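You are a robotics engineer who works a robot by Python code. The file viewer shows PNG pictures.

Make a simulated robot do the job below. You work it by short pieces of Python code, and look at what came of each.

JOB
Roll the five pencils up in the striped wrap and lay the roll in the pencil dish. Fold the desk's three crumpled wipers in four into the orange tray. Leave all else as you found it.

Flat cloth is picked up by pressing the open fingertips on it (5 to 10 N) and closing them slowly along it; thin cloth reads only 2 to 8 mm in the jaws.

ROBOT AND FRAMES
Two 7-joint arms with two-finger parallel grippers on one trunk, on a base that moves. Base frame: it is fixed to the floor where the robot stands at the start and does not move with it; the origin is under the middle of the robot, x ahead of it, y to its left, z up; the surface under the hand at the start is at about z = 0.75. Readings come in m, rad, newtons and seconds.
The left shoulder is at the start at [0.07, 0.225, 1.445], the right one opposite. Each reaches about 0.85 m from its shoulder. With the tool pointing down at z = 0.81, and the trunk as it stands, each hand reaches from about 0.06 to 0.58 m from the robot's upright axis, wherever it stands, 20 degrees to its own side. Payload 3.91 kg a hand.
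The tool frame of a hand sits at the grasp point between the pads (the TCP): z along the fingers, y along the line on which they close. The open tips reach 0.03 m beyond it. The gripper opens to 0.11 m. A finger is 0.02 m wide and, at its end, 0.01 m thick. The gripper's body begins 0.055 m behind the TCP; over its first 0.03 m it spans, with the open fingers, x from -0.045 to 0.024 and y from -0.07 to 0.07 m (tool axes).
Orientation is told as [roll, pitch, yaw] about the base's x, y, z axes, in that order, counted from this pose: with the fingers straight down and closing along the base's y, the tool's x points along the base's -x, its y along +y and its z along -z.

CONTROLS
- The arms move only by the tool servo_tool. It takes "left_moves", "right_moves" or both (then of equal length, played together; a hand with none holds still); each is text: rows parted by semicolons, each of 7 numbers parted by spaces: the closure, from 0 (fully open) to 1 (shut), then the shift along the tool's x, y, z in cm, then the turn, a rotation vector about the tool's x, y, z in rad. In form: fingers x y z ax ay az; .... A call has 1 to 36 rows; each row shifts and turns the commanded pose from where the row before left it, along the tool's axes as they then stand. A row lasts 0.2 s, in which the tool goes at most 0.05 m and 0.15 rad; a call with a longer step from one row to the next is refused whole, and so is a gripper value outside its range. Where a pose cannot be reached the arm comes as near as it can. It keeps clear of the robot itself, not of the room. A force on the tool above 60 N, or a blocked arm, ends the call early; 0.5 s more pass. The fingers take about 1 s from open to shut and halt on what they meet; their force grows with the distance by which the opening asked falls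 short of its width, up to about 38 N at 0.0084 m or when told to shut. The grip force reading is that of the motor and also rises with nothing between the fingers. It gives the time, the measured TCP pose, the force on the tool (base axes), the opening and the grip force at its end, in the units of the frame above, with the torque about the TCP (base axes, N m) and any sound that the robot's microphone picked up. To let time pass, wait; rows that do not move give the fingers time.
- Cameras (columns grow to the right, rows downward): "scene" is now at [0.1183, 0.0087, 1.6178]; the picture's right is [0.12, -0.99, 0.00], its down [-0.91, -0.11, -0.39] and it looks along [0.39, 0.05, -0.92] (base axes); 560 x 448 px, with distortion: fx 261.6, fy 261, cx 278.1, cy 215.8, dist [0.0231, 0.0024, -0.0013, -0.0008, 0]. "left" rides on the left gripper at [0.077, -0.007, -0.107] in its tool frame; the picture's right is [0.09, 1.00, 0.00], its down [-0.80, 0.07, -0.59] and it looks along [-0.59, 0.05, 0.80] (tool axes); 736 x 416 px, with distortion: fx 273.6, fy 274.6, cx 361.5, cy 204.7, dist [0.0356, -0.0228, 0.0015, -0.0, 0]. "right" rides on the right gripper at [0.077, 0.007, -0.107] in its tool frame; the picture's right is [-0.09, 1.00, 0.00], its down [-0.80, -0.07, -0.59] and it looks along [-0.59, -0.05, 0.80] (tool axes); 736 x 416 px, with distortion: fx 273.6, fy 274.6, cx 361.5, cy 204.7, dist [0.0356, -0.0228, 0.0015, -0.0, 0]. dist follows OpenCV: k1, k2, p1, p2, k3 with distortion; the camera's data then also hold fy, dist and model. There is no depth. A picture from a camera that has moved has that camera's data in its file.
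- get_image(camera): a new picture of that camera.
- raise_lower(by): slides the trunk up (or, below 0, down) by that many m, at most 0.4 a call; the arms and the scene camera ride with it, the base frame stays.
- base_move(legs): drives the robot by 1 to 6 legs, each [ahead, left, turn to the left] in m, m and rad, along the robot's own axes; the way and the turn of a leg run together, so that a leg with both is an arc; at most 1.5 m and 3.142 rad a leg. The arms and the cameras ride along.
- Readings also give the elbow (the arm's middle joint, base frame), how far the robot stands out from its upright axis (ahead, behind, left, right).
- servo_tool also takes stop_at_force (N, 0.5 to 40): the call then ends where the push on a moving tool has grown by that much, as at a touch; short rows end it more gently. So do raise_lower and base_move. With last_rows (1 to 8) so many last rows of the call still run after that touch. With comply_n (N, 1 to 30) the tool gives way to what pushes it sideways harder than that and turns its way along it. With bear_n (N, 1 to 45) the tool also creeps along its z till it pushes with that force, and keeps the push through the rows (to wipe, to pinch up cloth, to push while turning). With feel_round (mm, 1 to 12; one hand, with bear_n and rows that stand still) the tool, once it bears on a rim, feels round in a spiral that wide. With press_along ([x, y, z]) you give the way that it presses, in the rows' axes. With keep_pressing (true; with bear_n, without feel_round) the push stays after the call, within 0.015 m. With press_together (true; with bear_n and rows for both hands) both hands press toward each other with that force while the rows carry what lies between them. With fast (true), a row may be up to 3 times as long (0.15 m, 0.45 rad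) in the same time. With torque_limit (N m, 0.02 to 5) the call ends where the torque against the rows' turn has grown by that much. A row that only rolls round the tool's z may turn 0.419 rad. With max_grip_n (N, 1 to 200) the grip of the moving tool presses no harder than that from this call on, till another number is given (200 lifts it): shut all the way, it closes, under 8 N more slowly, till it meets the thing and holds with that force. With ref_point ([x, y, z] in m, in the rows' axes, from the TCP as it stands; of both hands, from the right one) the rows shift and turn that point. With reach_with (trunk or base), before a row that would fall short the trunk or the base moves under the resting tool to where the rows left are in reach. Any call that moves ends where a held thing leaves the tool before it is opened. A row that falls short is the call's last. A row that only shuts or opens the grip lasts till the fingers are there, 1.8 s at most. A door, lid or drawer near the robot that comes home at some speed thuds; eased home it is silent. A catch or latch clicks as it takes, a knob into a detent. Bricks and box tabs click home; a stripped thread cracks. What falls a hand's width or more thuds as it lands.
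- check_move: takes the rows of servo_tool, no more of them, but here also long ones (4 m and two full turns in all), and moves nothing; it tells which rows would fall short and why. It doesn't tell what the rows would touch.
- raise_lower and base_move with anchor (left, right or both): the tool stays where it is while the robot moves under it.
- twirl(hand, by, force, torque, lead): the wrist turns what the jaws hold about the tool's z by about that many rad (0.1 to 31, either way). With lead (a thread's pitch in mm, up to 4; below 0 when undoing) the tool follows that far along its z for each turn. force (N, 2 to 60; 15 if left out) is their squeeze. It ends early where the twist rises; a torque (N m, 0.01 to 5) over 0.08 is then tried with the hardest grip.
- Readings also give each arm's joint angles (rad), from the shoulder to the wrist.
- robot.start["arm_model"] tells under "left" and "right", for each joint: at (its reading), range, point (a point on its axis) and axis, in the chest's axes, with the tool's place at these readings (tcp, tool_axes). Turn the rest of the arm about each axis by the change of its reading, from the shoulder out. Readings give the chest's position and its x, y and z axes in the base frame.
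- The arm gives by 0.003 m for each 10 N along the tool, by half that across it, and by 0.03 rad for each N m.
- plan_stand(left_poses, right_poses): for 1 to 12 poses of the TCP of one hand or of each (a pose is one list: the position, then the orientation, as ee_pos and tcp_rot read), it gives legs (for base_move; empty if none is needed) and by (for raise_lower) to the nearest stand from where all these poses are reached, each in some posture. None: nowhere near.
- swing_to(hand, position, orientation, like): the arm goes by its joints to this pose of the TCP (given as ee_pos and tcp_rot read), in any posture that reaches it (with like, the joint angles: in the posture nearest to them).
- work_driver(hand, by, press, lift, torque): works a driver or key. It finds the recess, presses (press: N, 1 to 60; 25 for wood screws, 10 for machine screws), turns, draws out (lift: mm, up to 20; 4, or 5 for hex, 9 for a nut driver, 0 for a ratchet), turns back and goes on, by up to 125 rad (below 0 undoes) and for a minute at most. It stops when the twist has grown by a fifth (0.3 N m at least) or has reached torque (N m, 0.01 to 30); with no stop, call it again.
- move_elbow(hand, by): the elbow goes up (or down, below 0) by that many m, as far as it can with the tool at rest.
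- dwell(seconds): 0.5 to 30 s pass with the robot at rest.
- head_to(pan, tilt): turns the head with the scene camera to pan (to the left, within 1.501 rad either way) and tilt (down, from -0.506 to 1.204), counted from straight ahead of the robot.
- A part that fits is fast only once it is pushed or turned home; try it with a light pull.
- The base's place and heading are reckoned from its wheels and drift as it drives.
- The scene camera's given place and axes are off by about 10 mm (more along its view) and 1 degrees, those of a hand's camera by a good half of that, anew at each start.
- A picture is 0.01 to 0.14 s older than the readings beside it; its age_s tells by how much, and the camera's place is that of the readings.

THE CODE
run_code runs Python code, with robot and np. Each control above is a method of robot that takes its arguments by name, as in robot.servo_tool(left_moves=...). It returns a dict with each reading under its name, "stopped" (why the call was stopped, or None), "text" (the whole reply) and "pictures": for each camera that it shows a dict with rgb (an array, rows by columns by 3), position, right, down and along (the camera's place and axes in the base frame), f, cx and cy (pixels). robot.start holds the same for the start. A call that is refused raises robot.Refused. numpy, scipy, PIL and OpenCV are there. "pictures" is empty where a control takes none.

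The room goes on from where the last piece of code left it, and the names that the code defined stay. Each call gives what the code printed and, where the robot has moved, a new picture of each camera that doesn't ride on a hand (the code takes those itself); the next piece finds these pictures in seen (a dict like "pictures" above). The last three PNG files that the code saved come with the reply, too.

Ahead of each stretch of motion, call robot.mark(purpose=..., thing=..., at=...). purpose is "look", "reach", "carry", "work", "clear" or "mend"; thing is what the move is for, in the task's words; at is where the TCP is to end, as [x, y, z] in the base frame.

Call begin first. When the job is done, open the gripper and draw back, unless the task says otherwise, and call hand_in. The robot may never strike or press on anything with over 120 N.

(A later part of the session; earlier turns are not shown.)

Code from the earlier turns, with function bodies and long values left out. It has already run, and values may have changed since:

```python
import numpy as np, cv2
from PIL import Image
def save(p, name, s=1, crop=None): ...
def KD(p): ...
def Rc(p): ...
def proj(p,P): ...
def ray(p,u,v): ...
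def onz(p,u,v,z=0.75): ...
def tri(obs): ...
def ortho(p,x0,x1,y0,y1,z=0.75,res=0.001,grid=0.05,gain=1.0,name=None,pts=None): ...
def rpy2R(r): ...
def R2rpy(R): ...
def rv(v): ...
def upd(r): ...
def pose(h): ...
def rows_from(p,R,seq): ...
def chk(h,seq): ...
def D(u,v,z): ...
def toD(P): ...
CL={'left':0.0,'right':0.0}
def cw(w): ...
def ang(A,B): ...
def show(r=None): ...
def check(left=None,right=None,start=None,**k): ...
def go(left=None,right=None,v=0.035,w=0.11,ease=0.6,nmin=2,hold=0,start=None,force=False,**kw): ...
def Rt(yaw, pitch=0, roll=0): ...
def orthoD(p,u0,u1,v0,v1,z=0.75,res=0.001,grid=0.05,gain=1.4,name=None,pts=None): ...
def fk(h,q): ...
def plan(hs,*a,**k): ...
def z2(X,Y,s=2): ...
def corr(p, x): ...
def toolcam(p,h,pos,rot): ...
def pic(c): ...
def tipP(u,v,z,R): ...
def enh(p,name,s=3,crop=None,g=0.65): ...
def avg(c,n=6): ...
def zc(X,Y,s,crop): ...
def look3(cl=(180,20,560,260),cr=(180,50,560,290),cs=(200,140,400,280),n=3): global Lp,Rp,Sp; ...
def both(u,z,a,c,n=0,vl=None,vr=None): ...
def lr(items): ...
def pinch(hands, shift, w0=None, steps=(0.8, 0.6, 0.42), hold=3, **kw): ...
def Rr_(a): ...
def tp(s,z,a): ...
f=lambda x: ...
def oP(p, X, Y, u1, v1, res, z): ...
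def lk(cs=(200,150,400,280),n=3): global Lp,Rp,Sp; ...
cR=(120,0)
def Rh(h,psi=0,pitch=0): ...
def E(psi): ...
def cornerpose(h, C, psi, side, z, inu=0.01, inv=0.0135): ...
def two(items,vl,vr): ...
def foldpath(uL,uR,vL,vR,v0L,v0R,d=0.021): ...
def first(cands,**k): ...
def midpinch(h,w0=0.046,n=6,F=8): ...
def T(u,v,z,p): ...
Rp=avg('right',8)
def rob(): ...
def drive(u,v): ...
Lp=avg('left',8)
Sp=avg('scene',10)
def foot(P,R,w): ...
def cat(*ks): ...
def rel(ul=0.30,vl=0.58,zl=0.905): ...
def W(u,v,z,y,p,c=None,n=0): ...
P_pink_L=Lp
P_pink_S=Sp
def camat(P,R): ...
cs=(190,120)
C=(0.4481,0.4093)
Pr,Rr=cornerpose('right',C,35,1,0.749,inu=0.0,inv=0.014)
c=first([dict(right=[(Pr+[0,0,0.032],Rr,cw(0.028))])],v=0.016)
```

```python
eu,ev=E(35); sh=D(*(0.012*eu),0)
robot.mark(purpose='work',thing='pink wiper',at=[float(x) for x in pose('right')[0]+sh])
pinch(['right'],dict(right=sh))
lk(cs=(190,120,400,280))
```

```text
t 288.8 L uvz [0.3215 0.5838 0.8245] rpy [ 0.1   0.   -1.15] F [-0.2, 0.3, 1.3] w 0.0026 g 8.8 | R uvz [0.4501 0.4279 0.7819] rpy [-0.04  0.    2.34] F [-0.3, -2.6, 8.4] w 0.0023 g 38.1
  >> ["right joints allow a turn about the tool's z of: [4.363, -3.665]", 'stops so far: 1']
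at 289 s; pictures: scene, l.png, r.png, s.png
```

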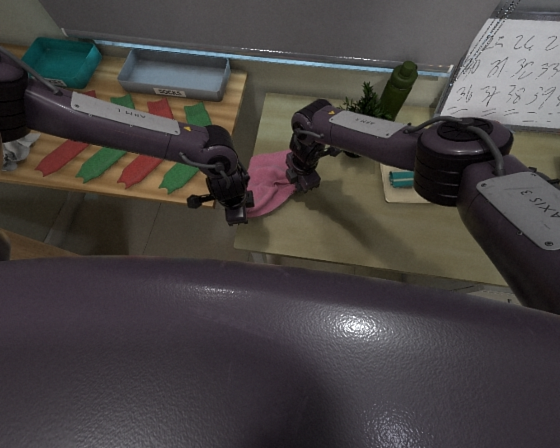

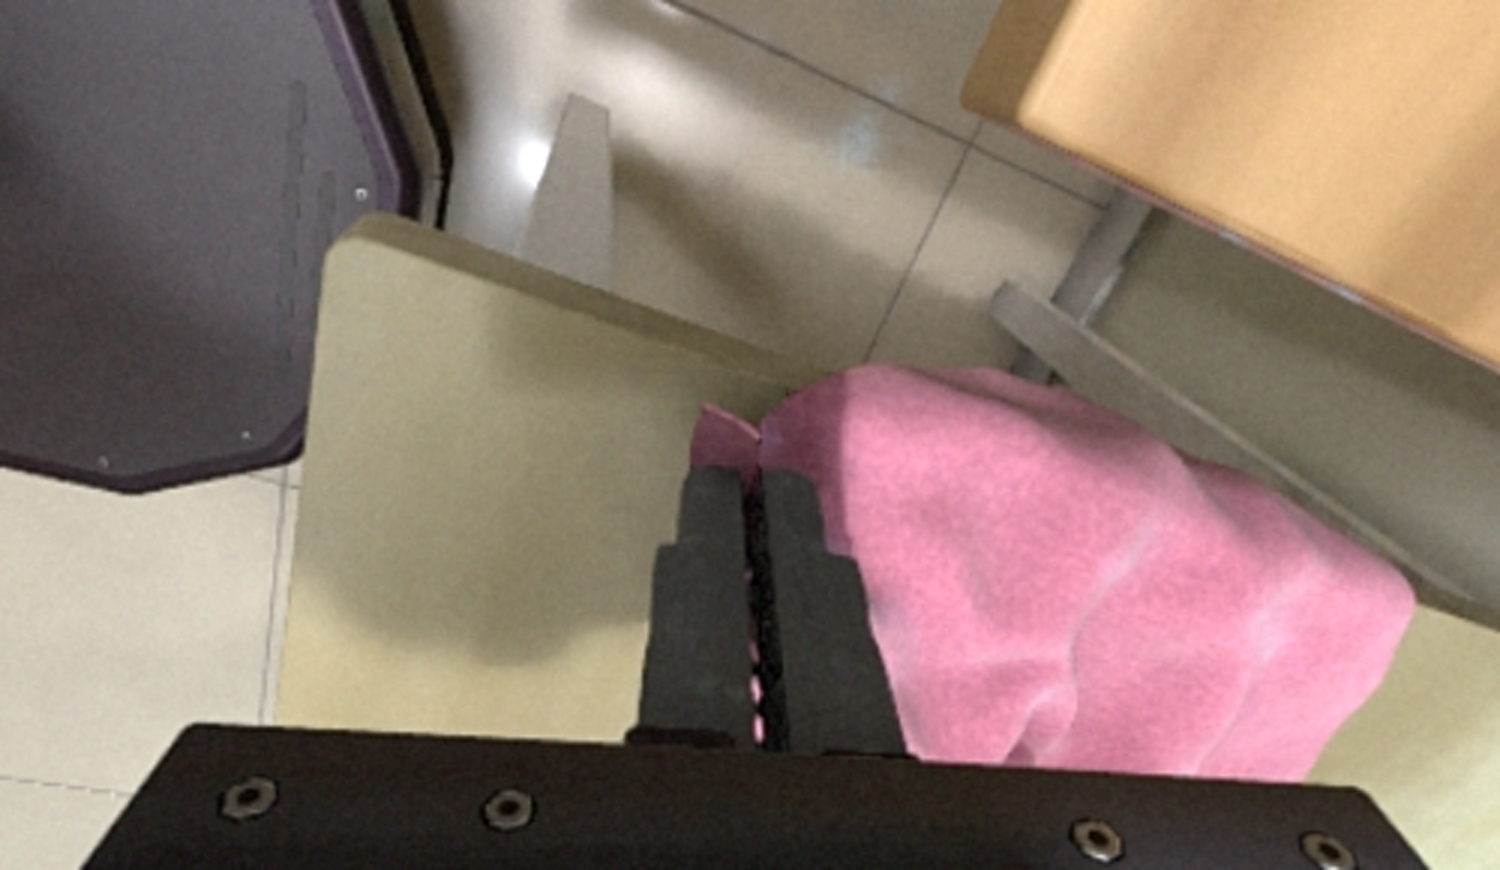

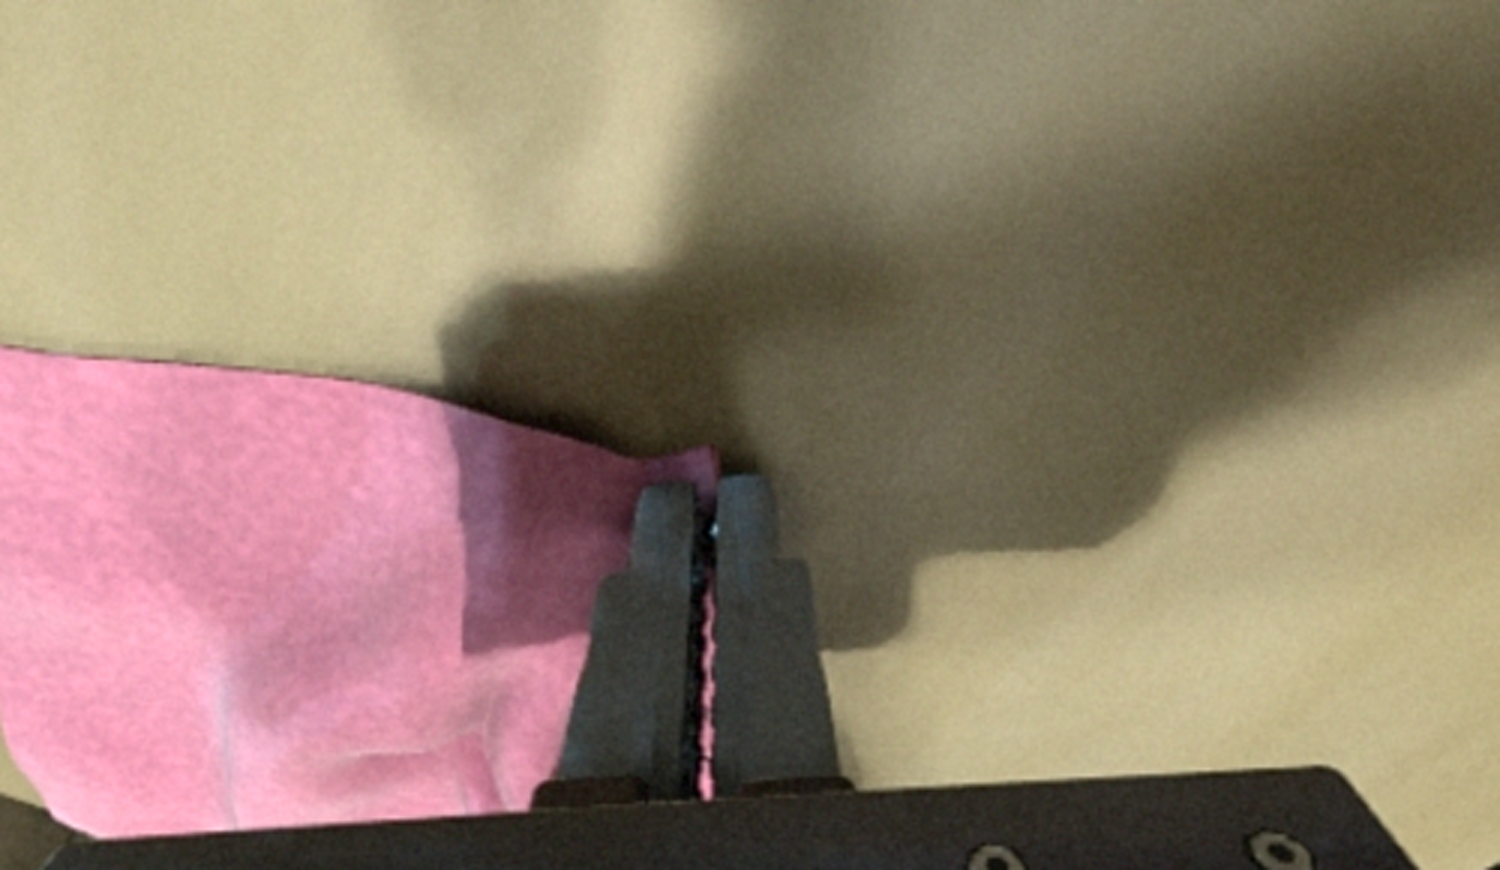

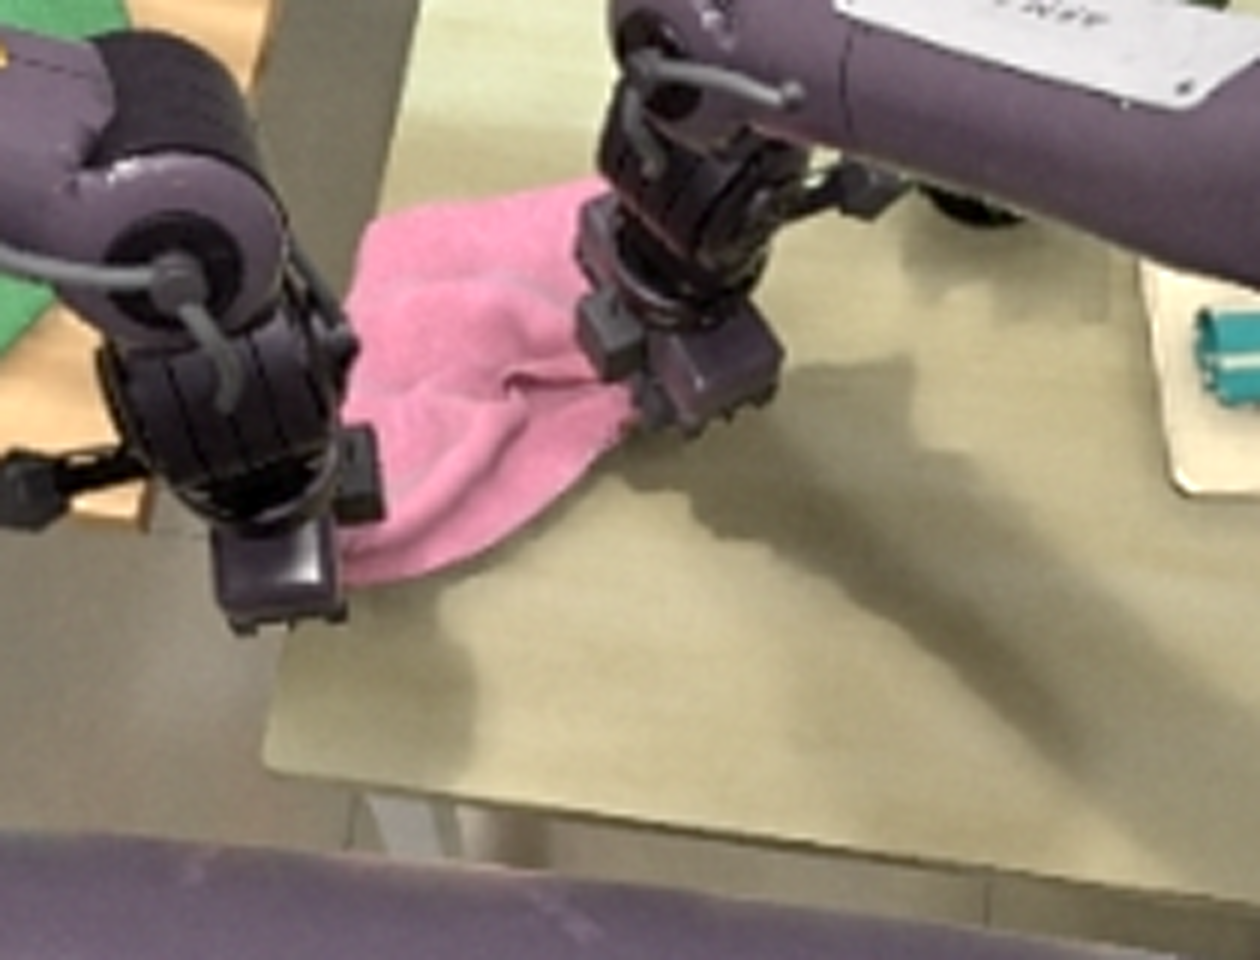

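```python
VL,VR=0.474,0.261
def H(h,u,v,z,psi,p,c=None,n=0): R=Rh(h,psi,p); return (tipP(u,v,z,R),R,c,n)
k0=dict(left=[H('left',0.324,0.577,0.818,15,-6,1.0),H('left',0.305,0.532,0.89,6,-9)],
        right=[H('right',0.425,0.407,0.792,29,-3,1.0),H('right',0.335,0.327,0.885,8,-9)])
k1=two([(0.274,1.02,-16)],VL,VR)
k2=two([(0.283,0.988,-16),(0.317,0.968,-16),(0.371,0.925,-16),(0.430,0.865,-16)],VL,VR)
k3=foldpath(0.285,0.285,VL,VR,VL,VR)
print(check(**cat(k0,k1,k2,k3),v=0.045,w=0.14,nmin=1,ease=0))
k=first([cat(k0,k1)],v=0.021)
robot.mark(purpose='work',thing='pink wiper',at=[float(x) for x in k['right'][-1][0]])
go(**k,v=0.021)
lk(cs=(190,120,400,280))
```

```text
[21 rows] every row is in reach
candidate 0 [18 rows] every row is in reach
t 293.6 L uvz [0.2656 0.473  1.0491] rpy [ 0.28  0.   -1.42] F [-1.0, -0.7, 0.8] w 0.0026 g 8.8 | R uvz [0.2646 0.2587 1.0465] rpy [-0.27 -0.    1.71] F [0.5, -0.2, 0.7] w 0.0020 g 37.7
  >> ["left joints allow a turn about the tool's z of: [5.236, -1.047]", "right joints allow a turn about the tool's z of: [1.396, -4.538]", 'stops so far: 1']
at 294 s; pictures: scene, l.png, r.png, s.png
```

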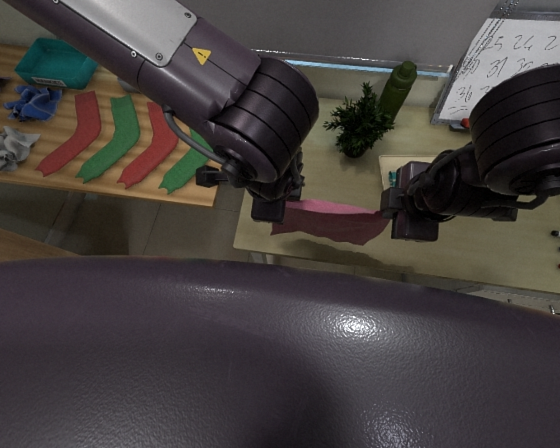

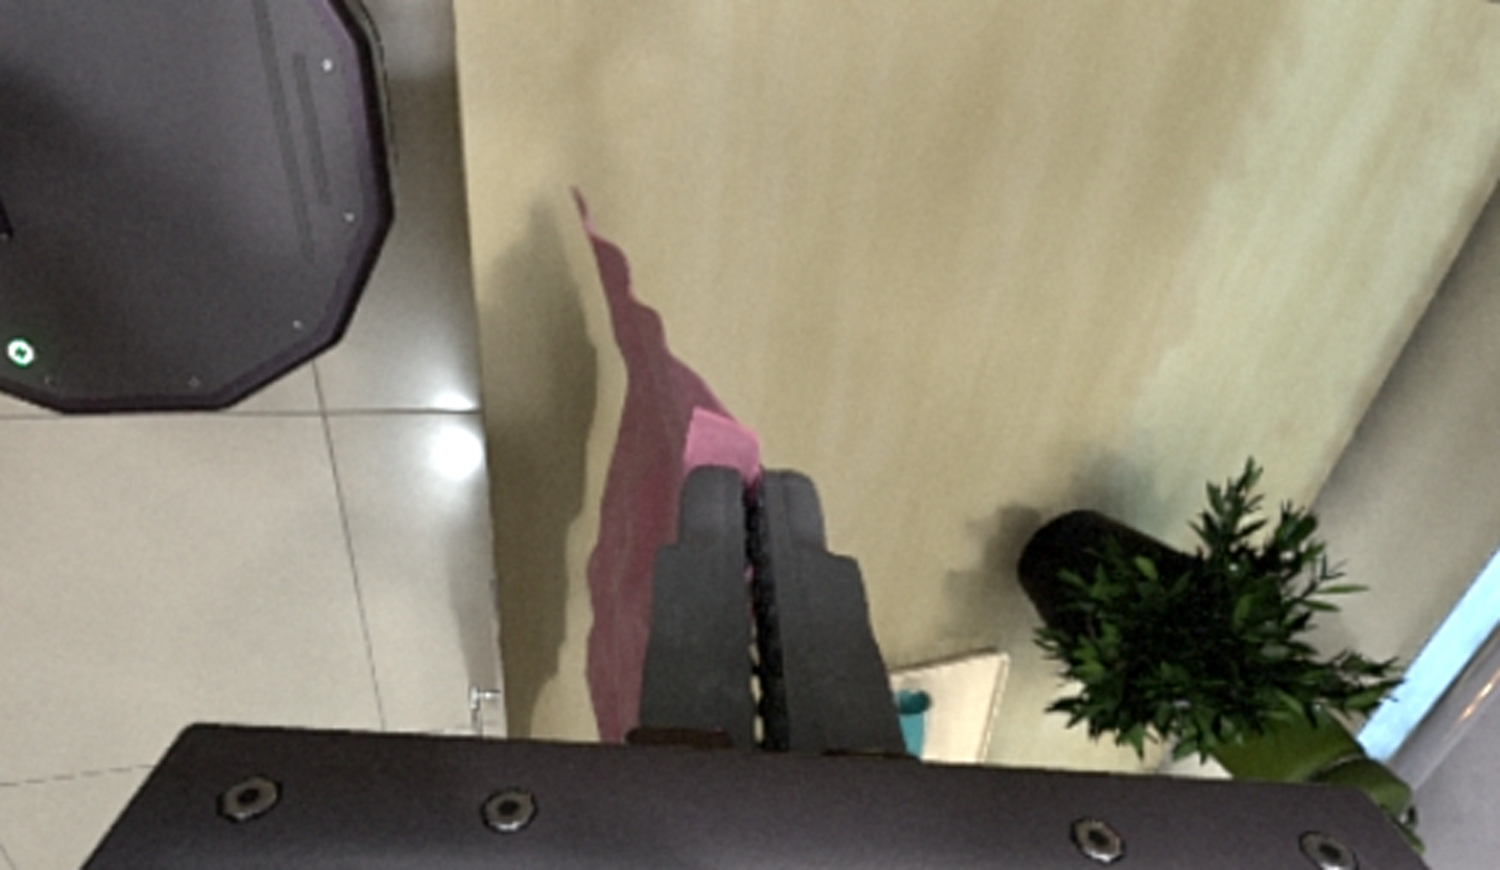

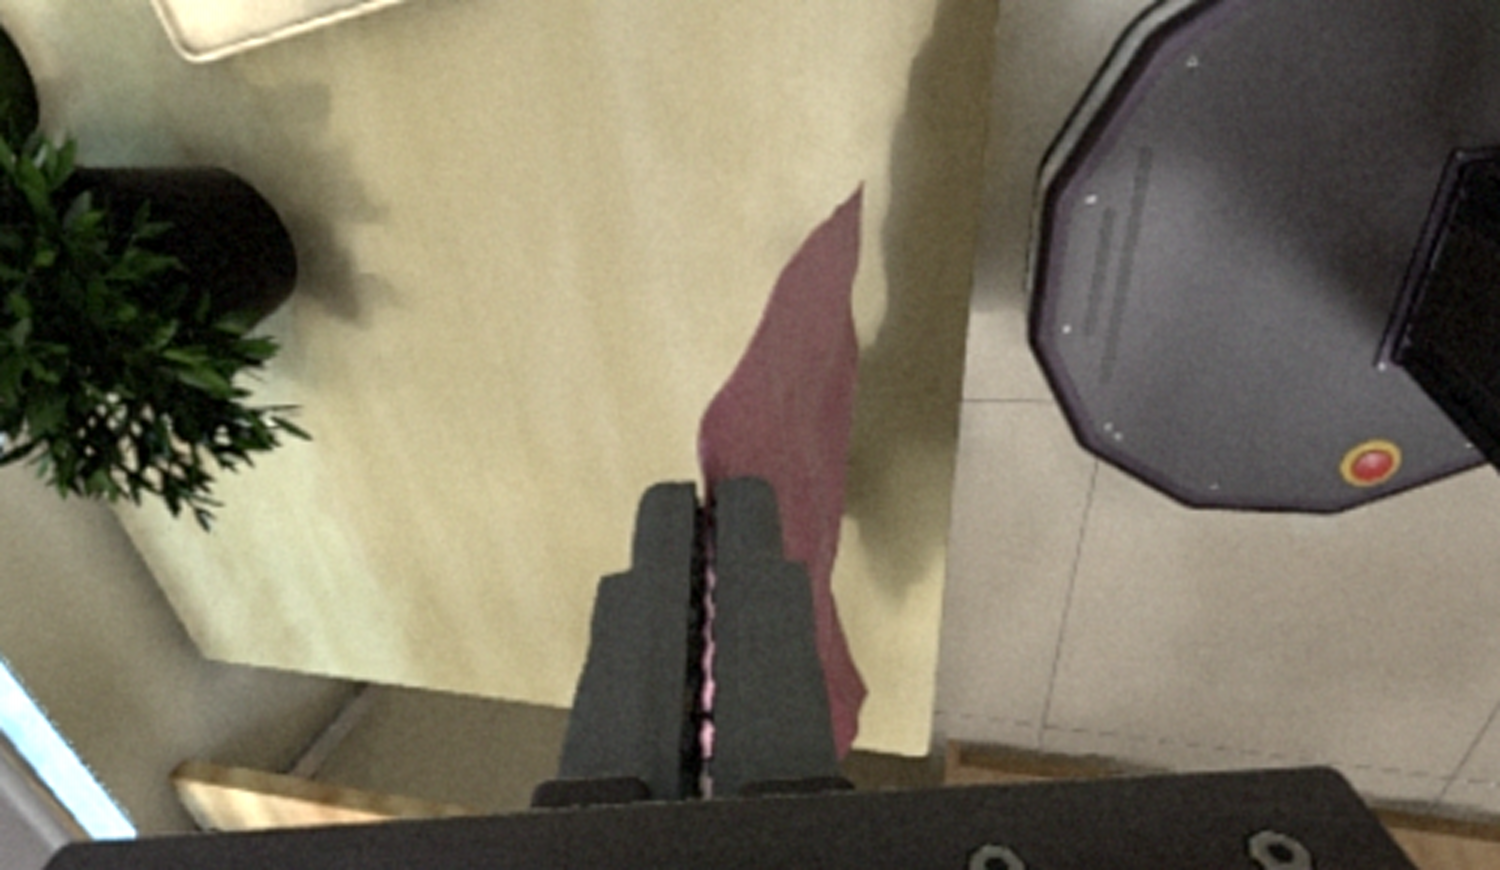

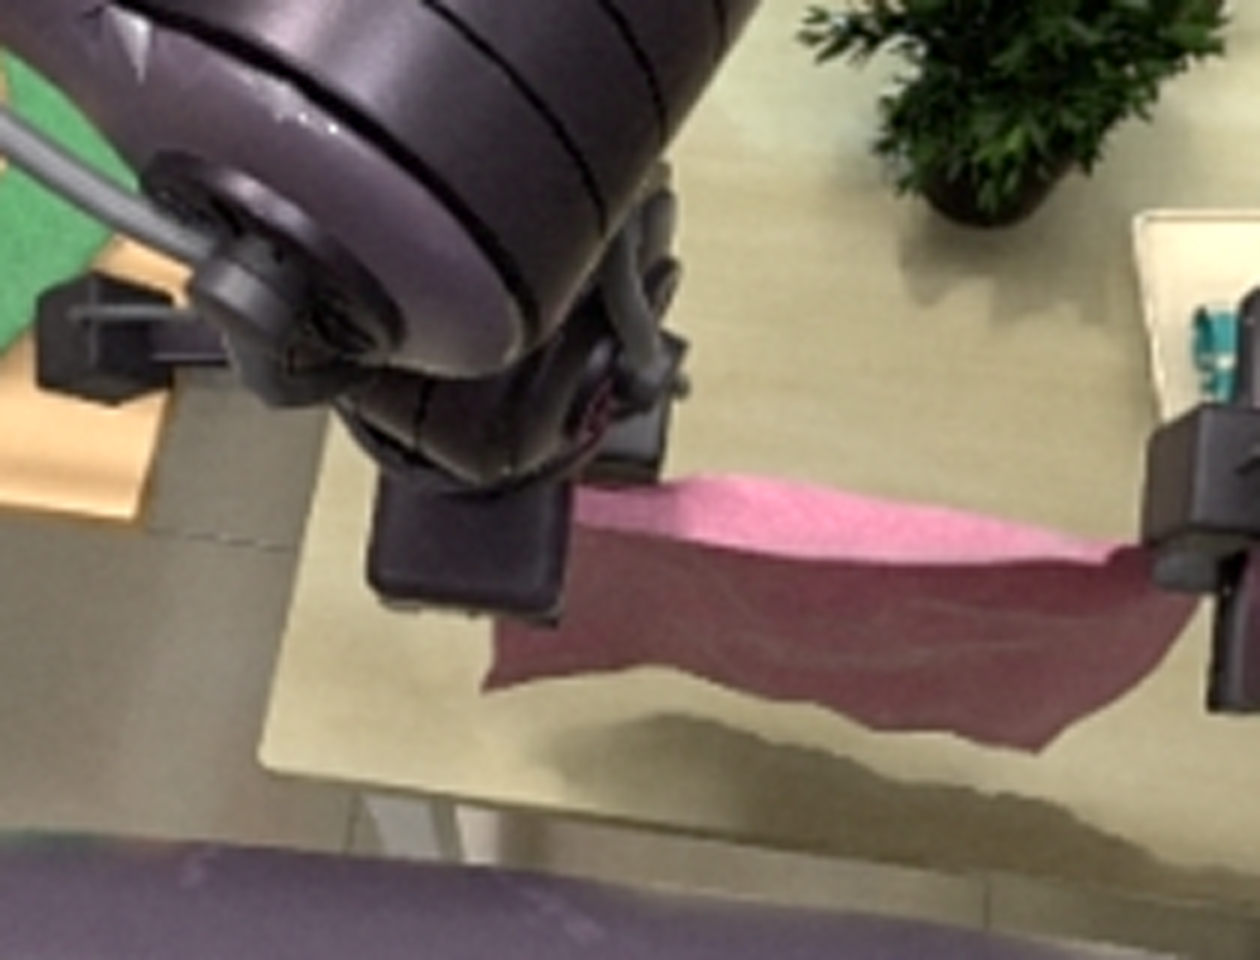

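```python
X,e=tri([(Rp,*zc(863,182,3,cR)),(Sp,*zc(1038,755,6,cs))]); print('BR',toD(X),e)
X,e=tri([(Lp,*zc(574,186,3,cR)),(Rp,*zc(867,692,3,cR)),(Sp,*zc(483,692,6,cs))]); print('BL',toD(X),e)
```

```text
BR [0.2761 0.2422 0.7989] [array([ 1. , -0.5]), array([-0.1, -0.4])]
BL [0.2718 0.4906 0.808 ] [array([-1.5,  0.7]), array([ 0.4, -0.6]), array([-0.5, -0.9])]
at 294 s; pictures: none, as the robot has not moved
```

```python
VL,VR=0.474,0.2595
it=[(0.284,0.970),(0.318,0.951),(0.372,0.909),(0.428,0.853)]
k2=dict(left=[H('left',u,VL,z-0.006,0,-16) for u,z in it],right=[H('right',u,VR,z,0,-16) for u,z in it])
robot.mark(purpose='work',thing='pink wiper',at=[float(x) for x in k2['right'][-1][0]])
go(**k2,v=0.018)
lk(cs=(190,120,400,280))
a=orthoD(Lp,0.24,0.46,0.20,0.56,z=0.7515,res=0.0004,grid=0.02,gain=1.3)
b=orthoD(Rp,0.24,0.46,0.20,0.56,z=0.7515,res=0.0004,grid=0.02,gain=1.3)
Image.fromarray(np.vstack([a,b])).save('o.png')
```

```text
t 297.4 L uvz [0.4204 0.4739 0.8755] rpy [ 0.28  0.   -1.42] F [-1.2, 0.2, 1.7] w 0.0026 g 8.6 | R uvz [0.4204 0.2606 0.8824] rpy [-0.28  0.    1.72] F [-0.9, -2.5, 1.7] w 0.0020 g 38.2
  >> ["left joints allow a turn about the tool's z of: [4.538, -5.061]", "right joints allow a turn about the tool's z of: [2.269, -4.189]", 'stops so far: 1']
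at 297 s; pictures: scene, r.png, s.png, o.png
```

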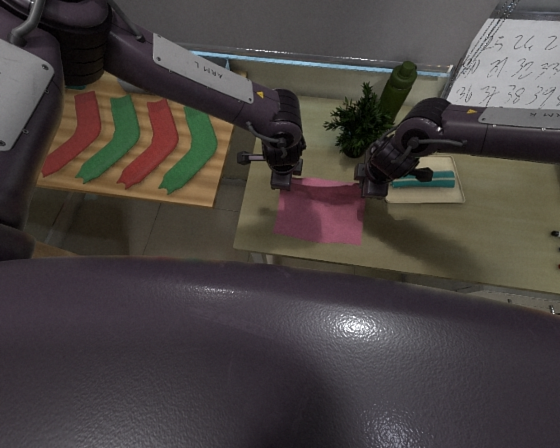

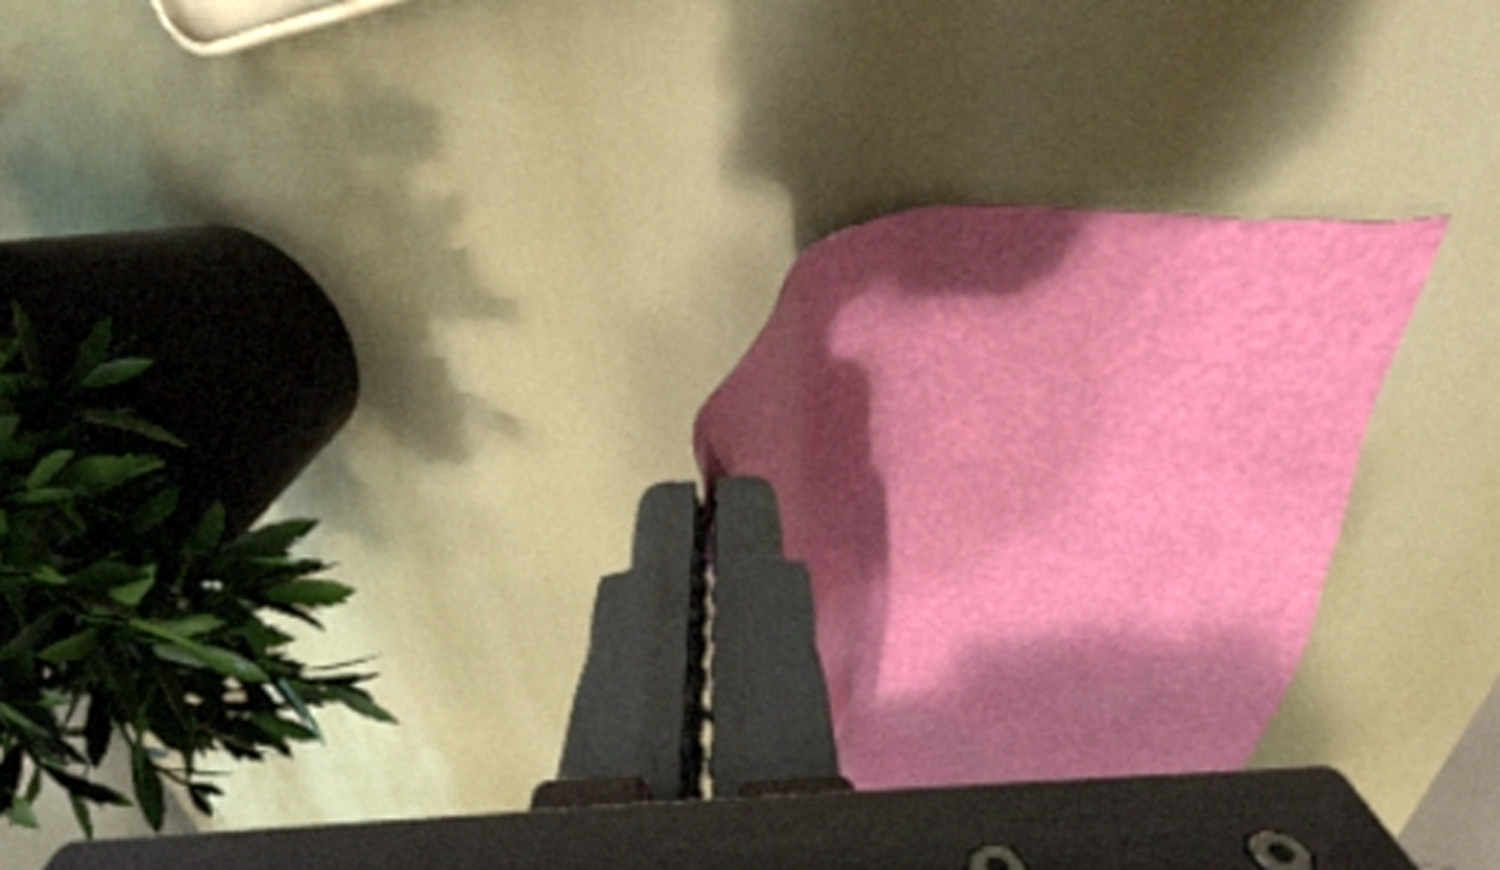

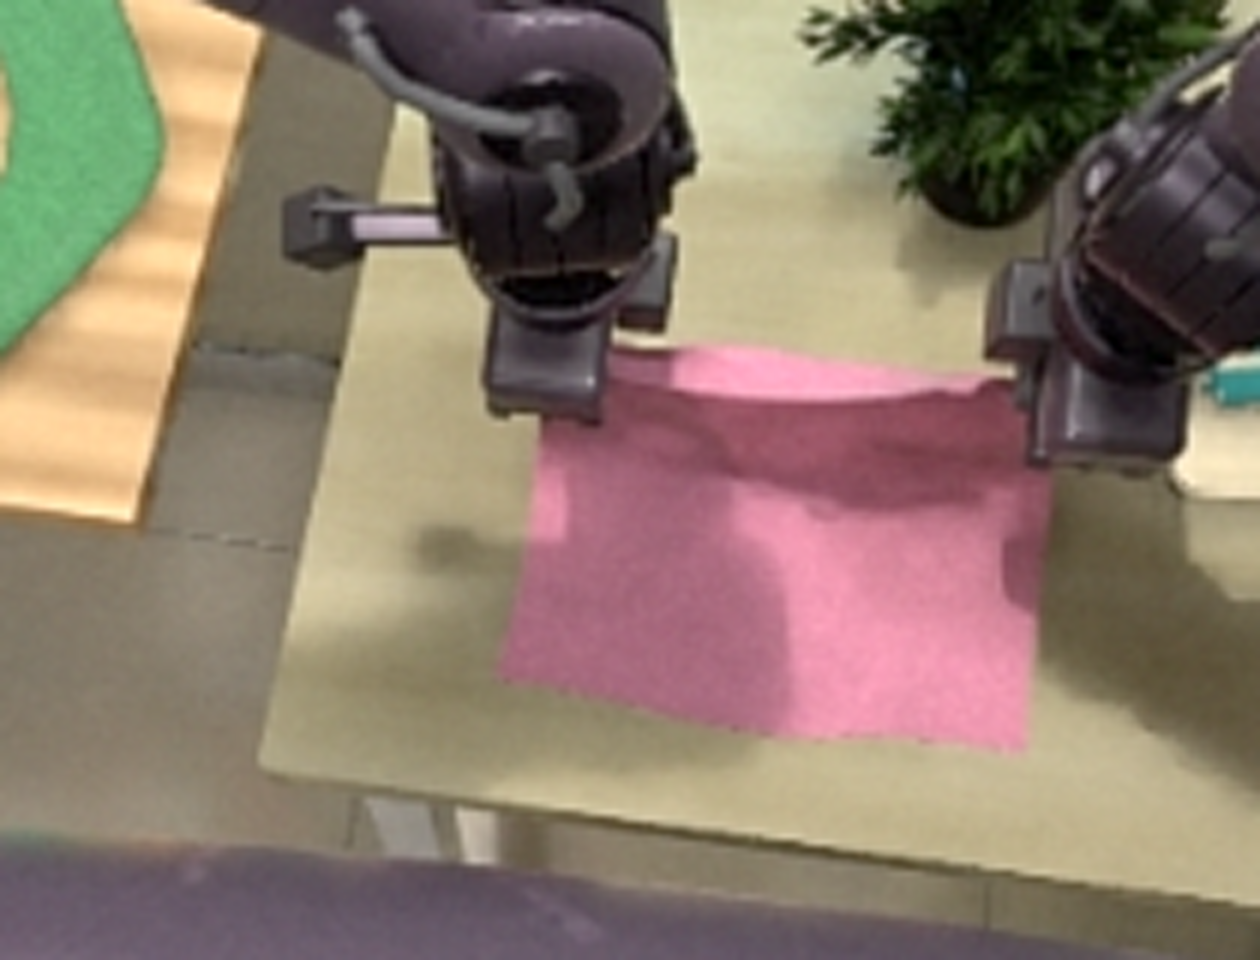

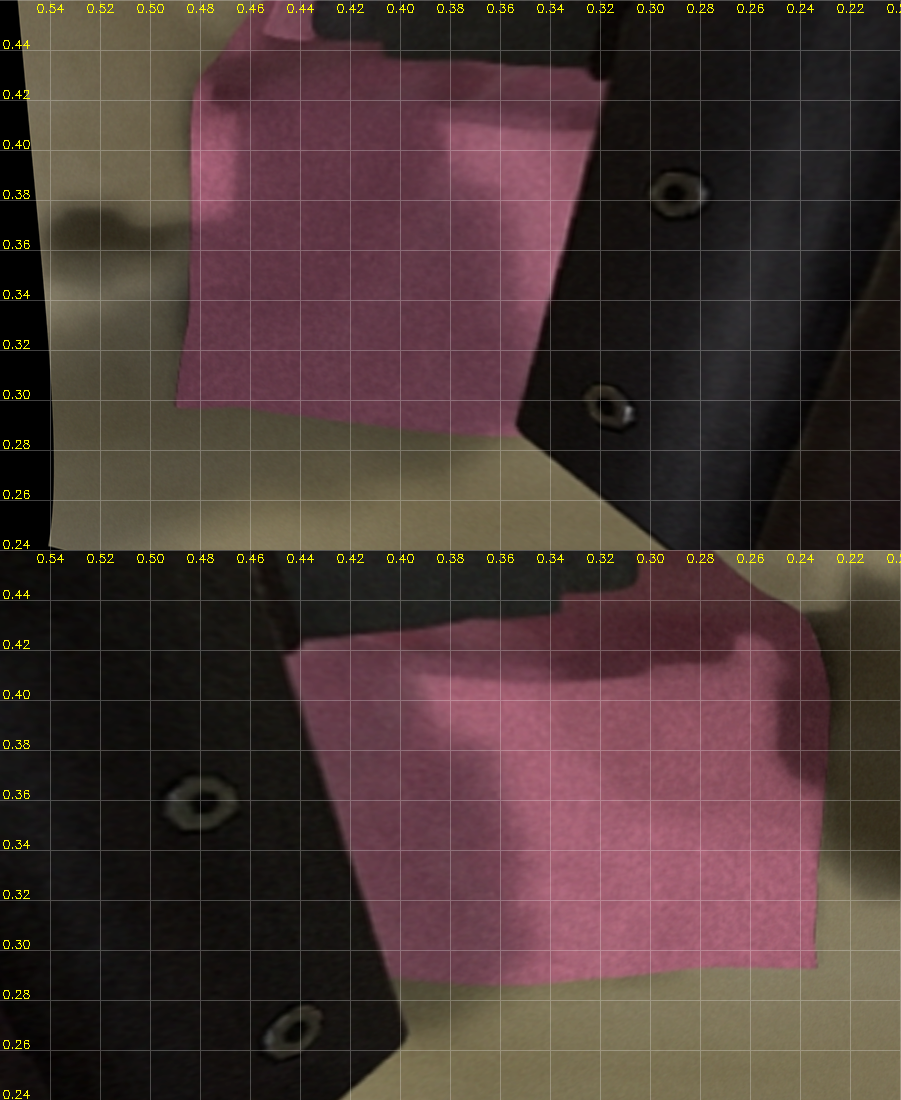

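```python
def fp(uL,uR,vL,vR):
    o=dict(left=[],right=[])
    for du,z,a,f in((0.068,0.841,-25,0.3),(0.04,0.824,-33,0.6),(0.014,0.797,-40,0.9),(0,0.768,-45,1)):
        o['left'].append(H('left',uL+du,VL+(vL-VL)*f,z-(0.004 if du>0.02 else 0),0,a)); o['right'].append(H('right',uR+du,VR+(vR-VR)*f,z,0,a))
    return o
k=first([fp(0.337,0.327,0.4685,0.252)],v=0.015)
robot.mark(purpose='work',thing='pink wiper',at=[float(x) for x in k['right'][-1][0]])
go(**k,v=0.015)
lk(cs=(190,120,400,280))
orthoD(Sp,0.24,0.46,0.20,0.56,z=0.758,res=0.0003,grid=0.02,gain=1.5,name='o.png');
enh(Lp,'l.png',5,(260,60,520,260),g=0.85);enh(Rp,'r.png',5,(220,60,480,260),g=0.85)
```

```text
candidate 0 [11 rows] every row is in reach
t 300.0 L uvz [0.315  0.4688 0.7897] rpy [ 0.79 -0.   -1.43] F [-0.5, -2.0, 2.1] w 0.0026 g 9.3 | R uvz [0.3056 0.252  0.7897] rpy [-0.78 -0.    1.72] F [0.1, 0.6, -0.1] w 0.0020 g 38.2
  >> ["left joints allow a turn about the tool's z of: [4.887, -4.712]", "right joints allow a turn about the tool's z of: [4.712, -3.142]", 'stops so far: 1']
at 300 s; pictures: scene, o.png, l.png, r.png
```

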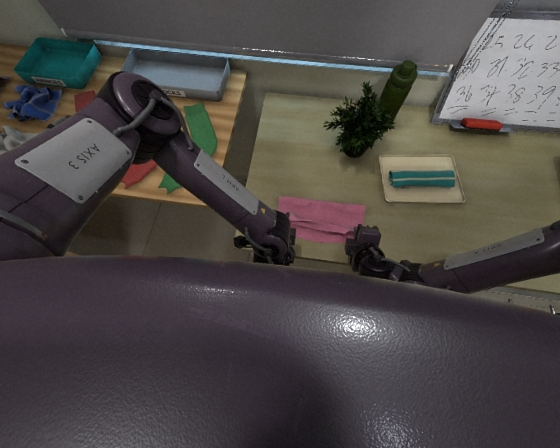

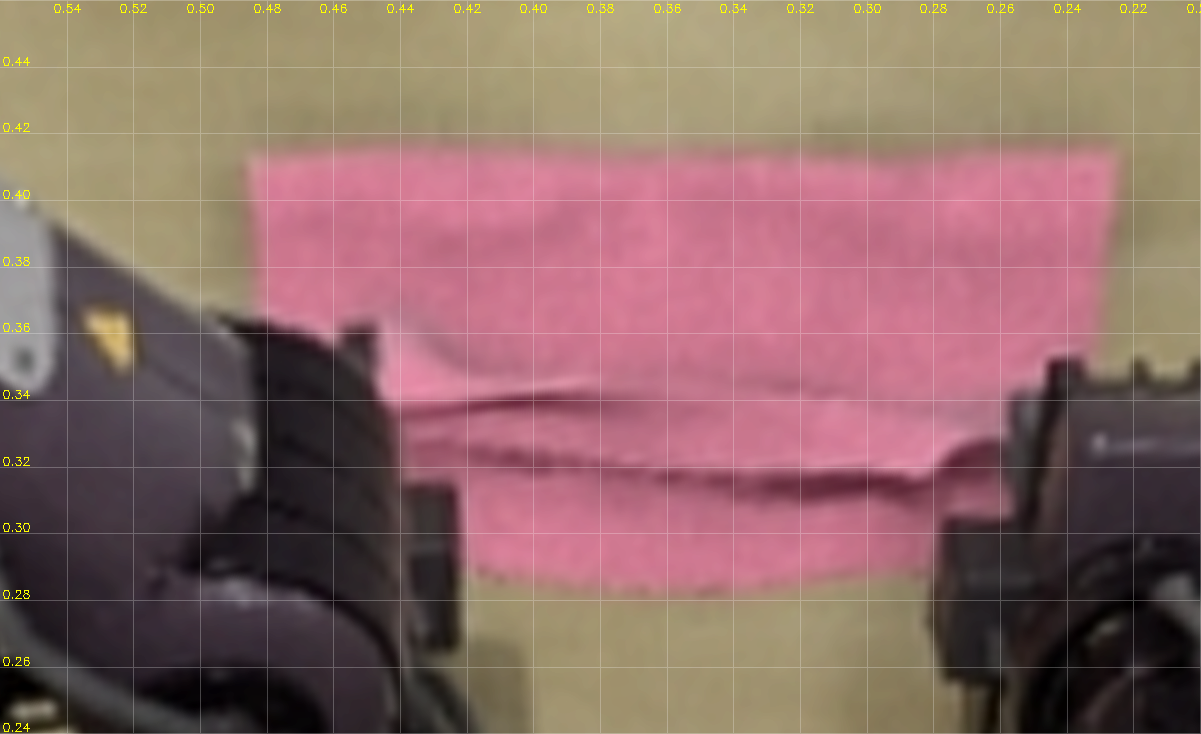

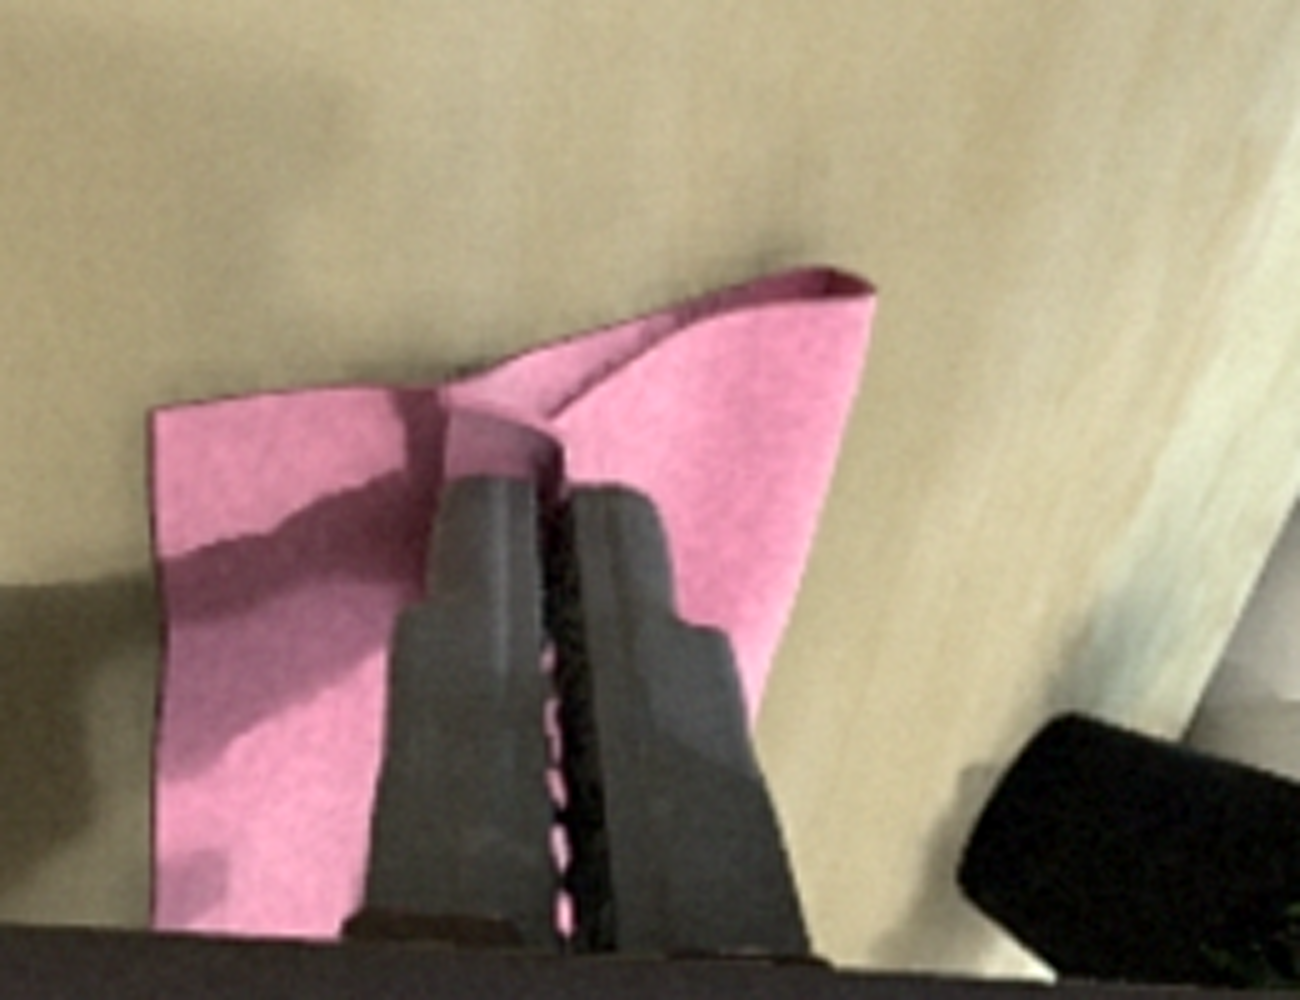

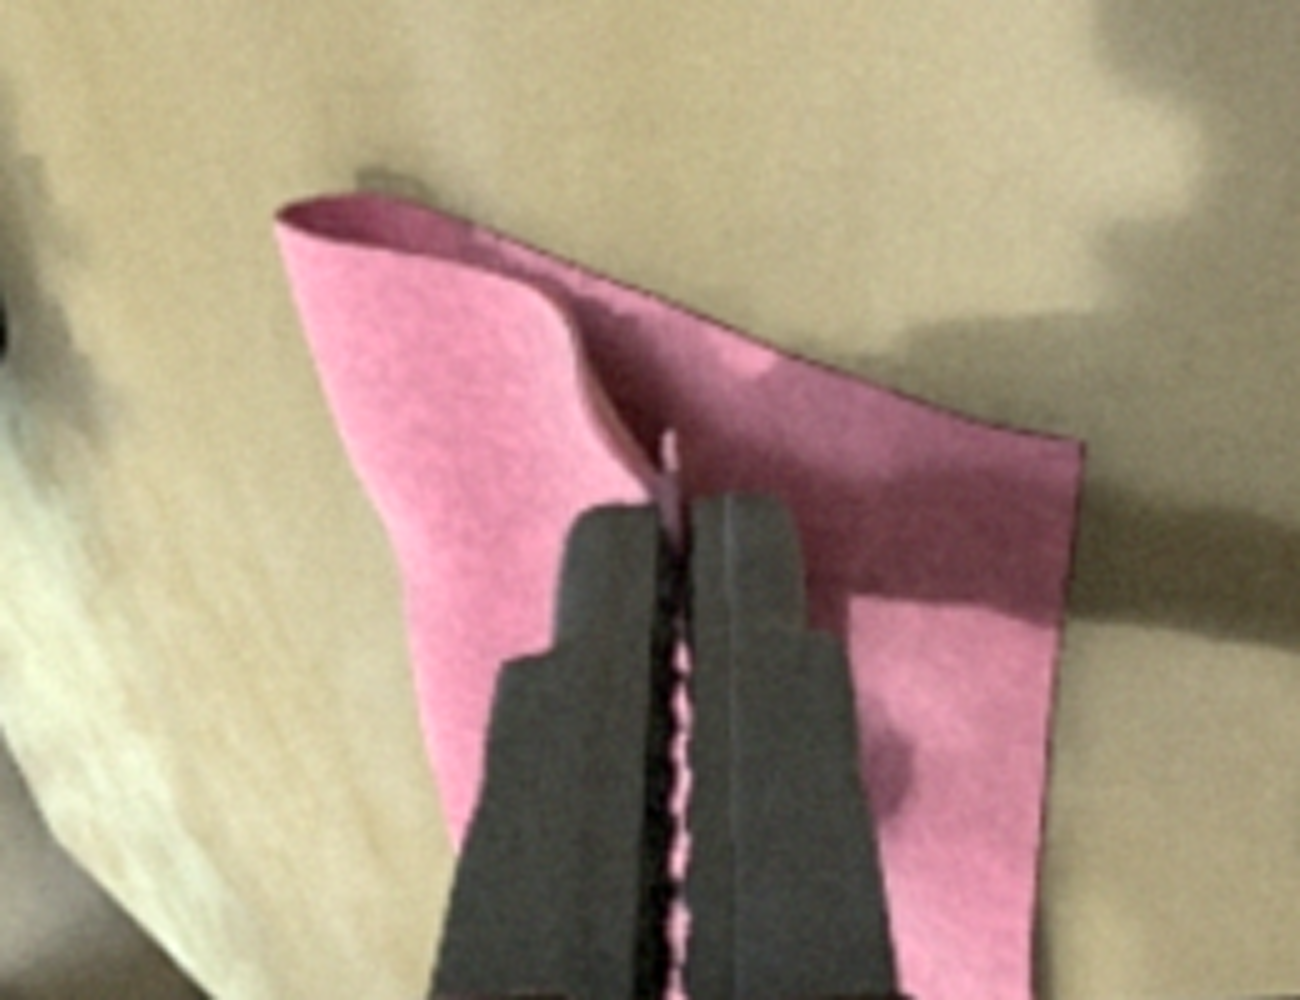

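```python
pl,Rl=pose('left'); pr,Rr=pose('right'); o=cw(0.018)
bk=D(-0.026,0,0.006)
robot.mark(purpose='clear',thing='pink wiper',at=[float(x) for x in pr+bk])
a={}
for h,(p,R) in dict(left=(pl,Rl),right=(pr,Rr)).items():
    seq=[(p,R,o)]+[(p+bk*f,R,o) for f in(0.25,0.65,1.0)]
    a[h+'_moves']=rows_from(p,R,seq); CL[h]=o
r=upd(robot.servo_tool(**a)); show(r)
c=dict(left=[(D(0.285,0.50,0.84),Rh('left',0,-25),None),(D(0.305,0.56,0.905),Rh('left',0,-8),cw(0.03))],
       right=[(D(0.295,0.267,0.835),Rh('right',-10,-22),None),(D(0.350,0.360,0.845),Rt(0),cw(0.046))])
print(check(**c,v=0.03,w=0.13))
robot.mark(purpose='reach',thing='pink wiper',at=[float(x) for x in D(0.35,0.36,0.845)])
go(**c,v=0.03,w=0.13)
lk(cs=(190,120,400,280))
orthoD(Rp,0.25,0.47,0.19,0.53,z=0.753,res=0.0003,grid=0.02,gain=1.3,name='o.png');
```

```text
t 306.2 L uvz [0.2899 0.4689 0.7959] rpy [ 0.79 -0.   -1.43] F [0.3, 1.7, 1.1] w 0.0185 g 0.1 | R uvz [0.2802 0.2522 0.7954] rpy [-0.78 -0.    1.72] F [0.4, -0.8, 1.8] w 0.0182 g 0.0
  >> ["left joints allow a turn about the tool's z of: [5.061, -4.712]", "right joints allow a turn about the tool's z of: [4.712, -2.967]", 'stops so far: 1']
[18 rows] every row is in reach
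t 310.9 L uvz [0.3045 0.56   0.9042] rpy [ 0.14 -0.   -1.42] F [-0.3, 0.3, 0.1] w 0.0294 g 0.1 | R uvz [0.3486 0.3603 0.8445] rpy [-0.01 -0.    0.16] F [-0.5, -1.6, 1.9] w 0.0452 g 0.1
  >> ["left joints allow a turn about the tool's z of: [4.538, -1.745]", "right joints allow a turn about the tool's z of: [0.349, -6.109]", 'stops so far: 1']
at 311 s; pictures: scene, r.png, s.png, o.png
```

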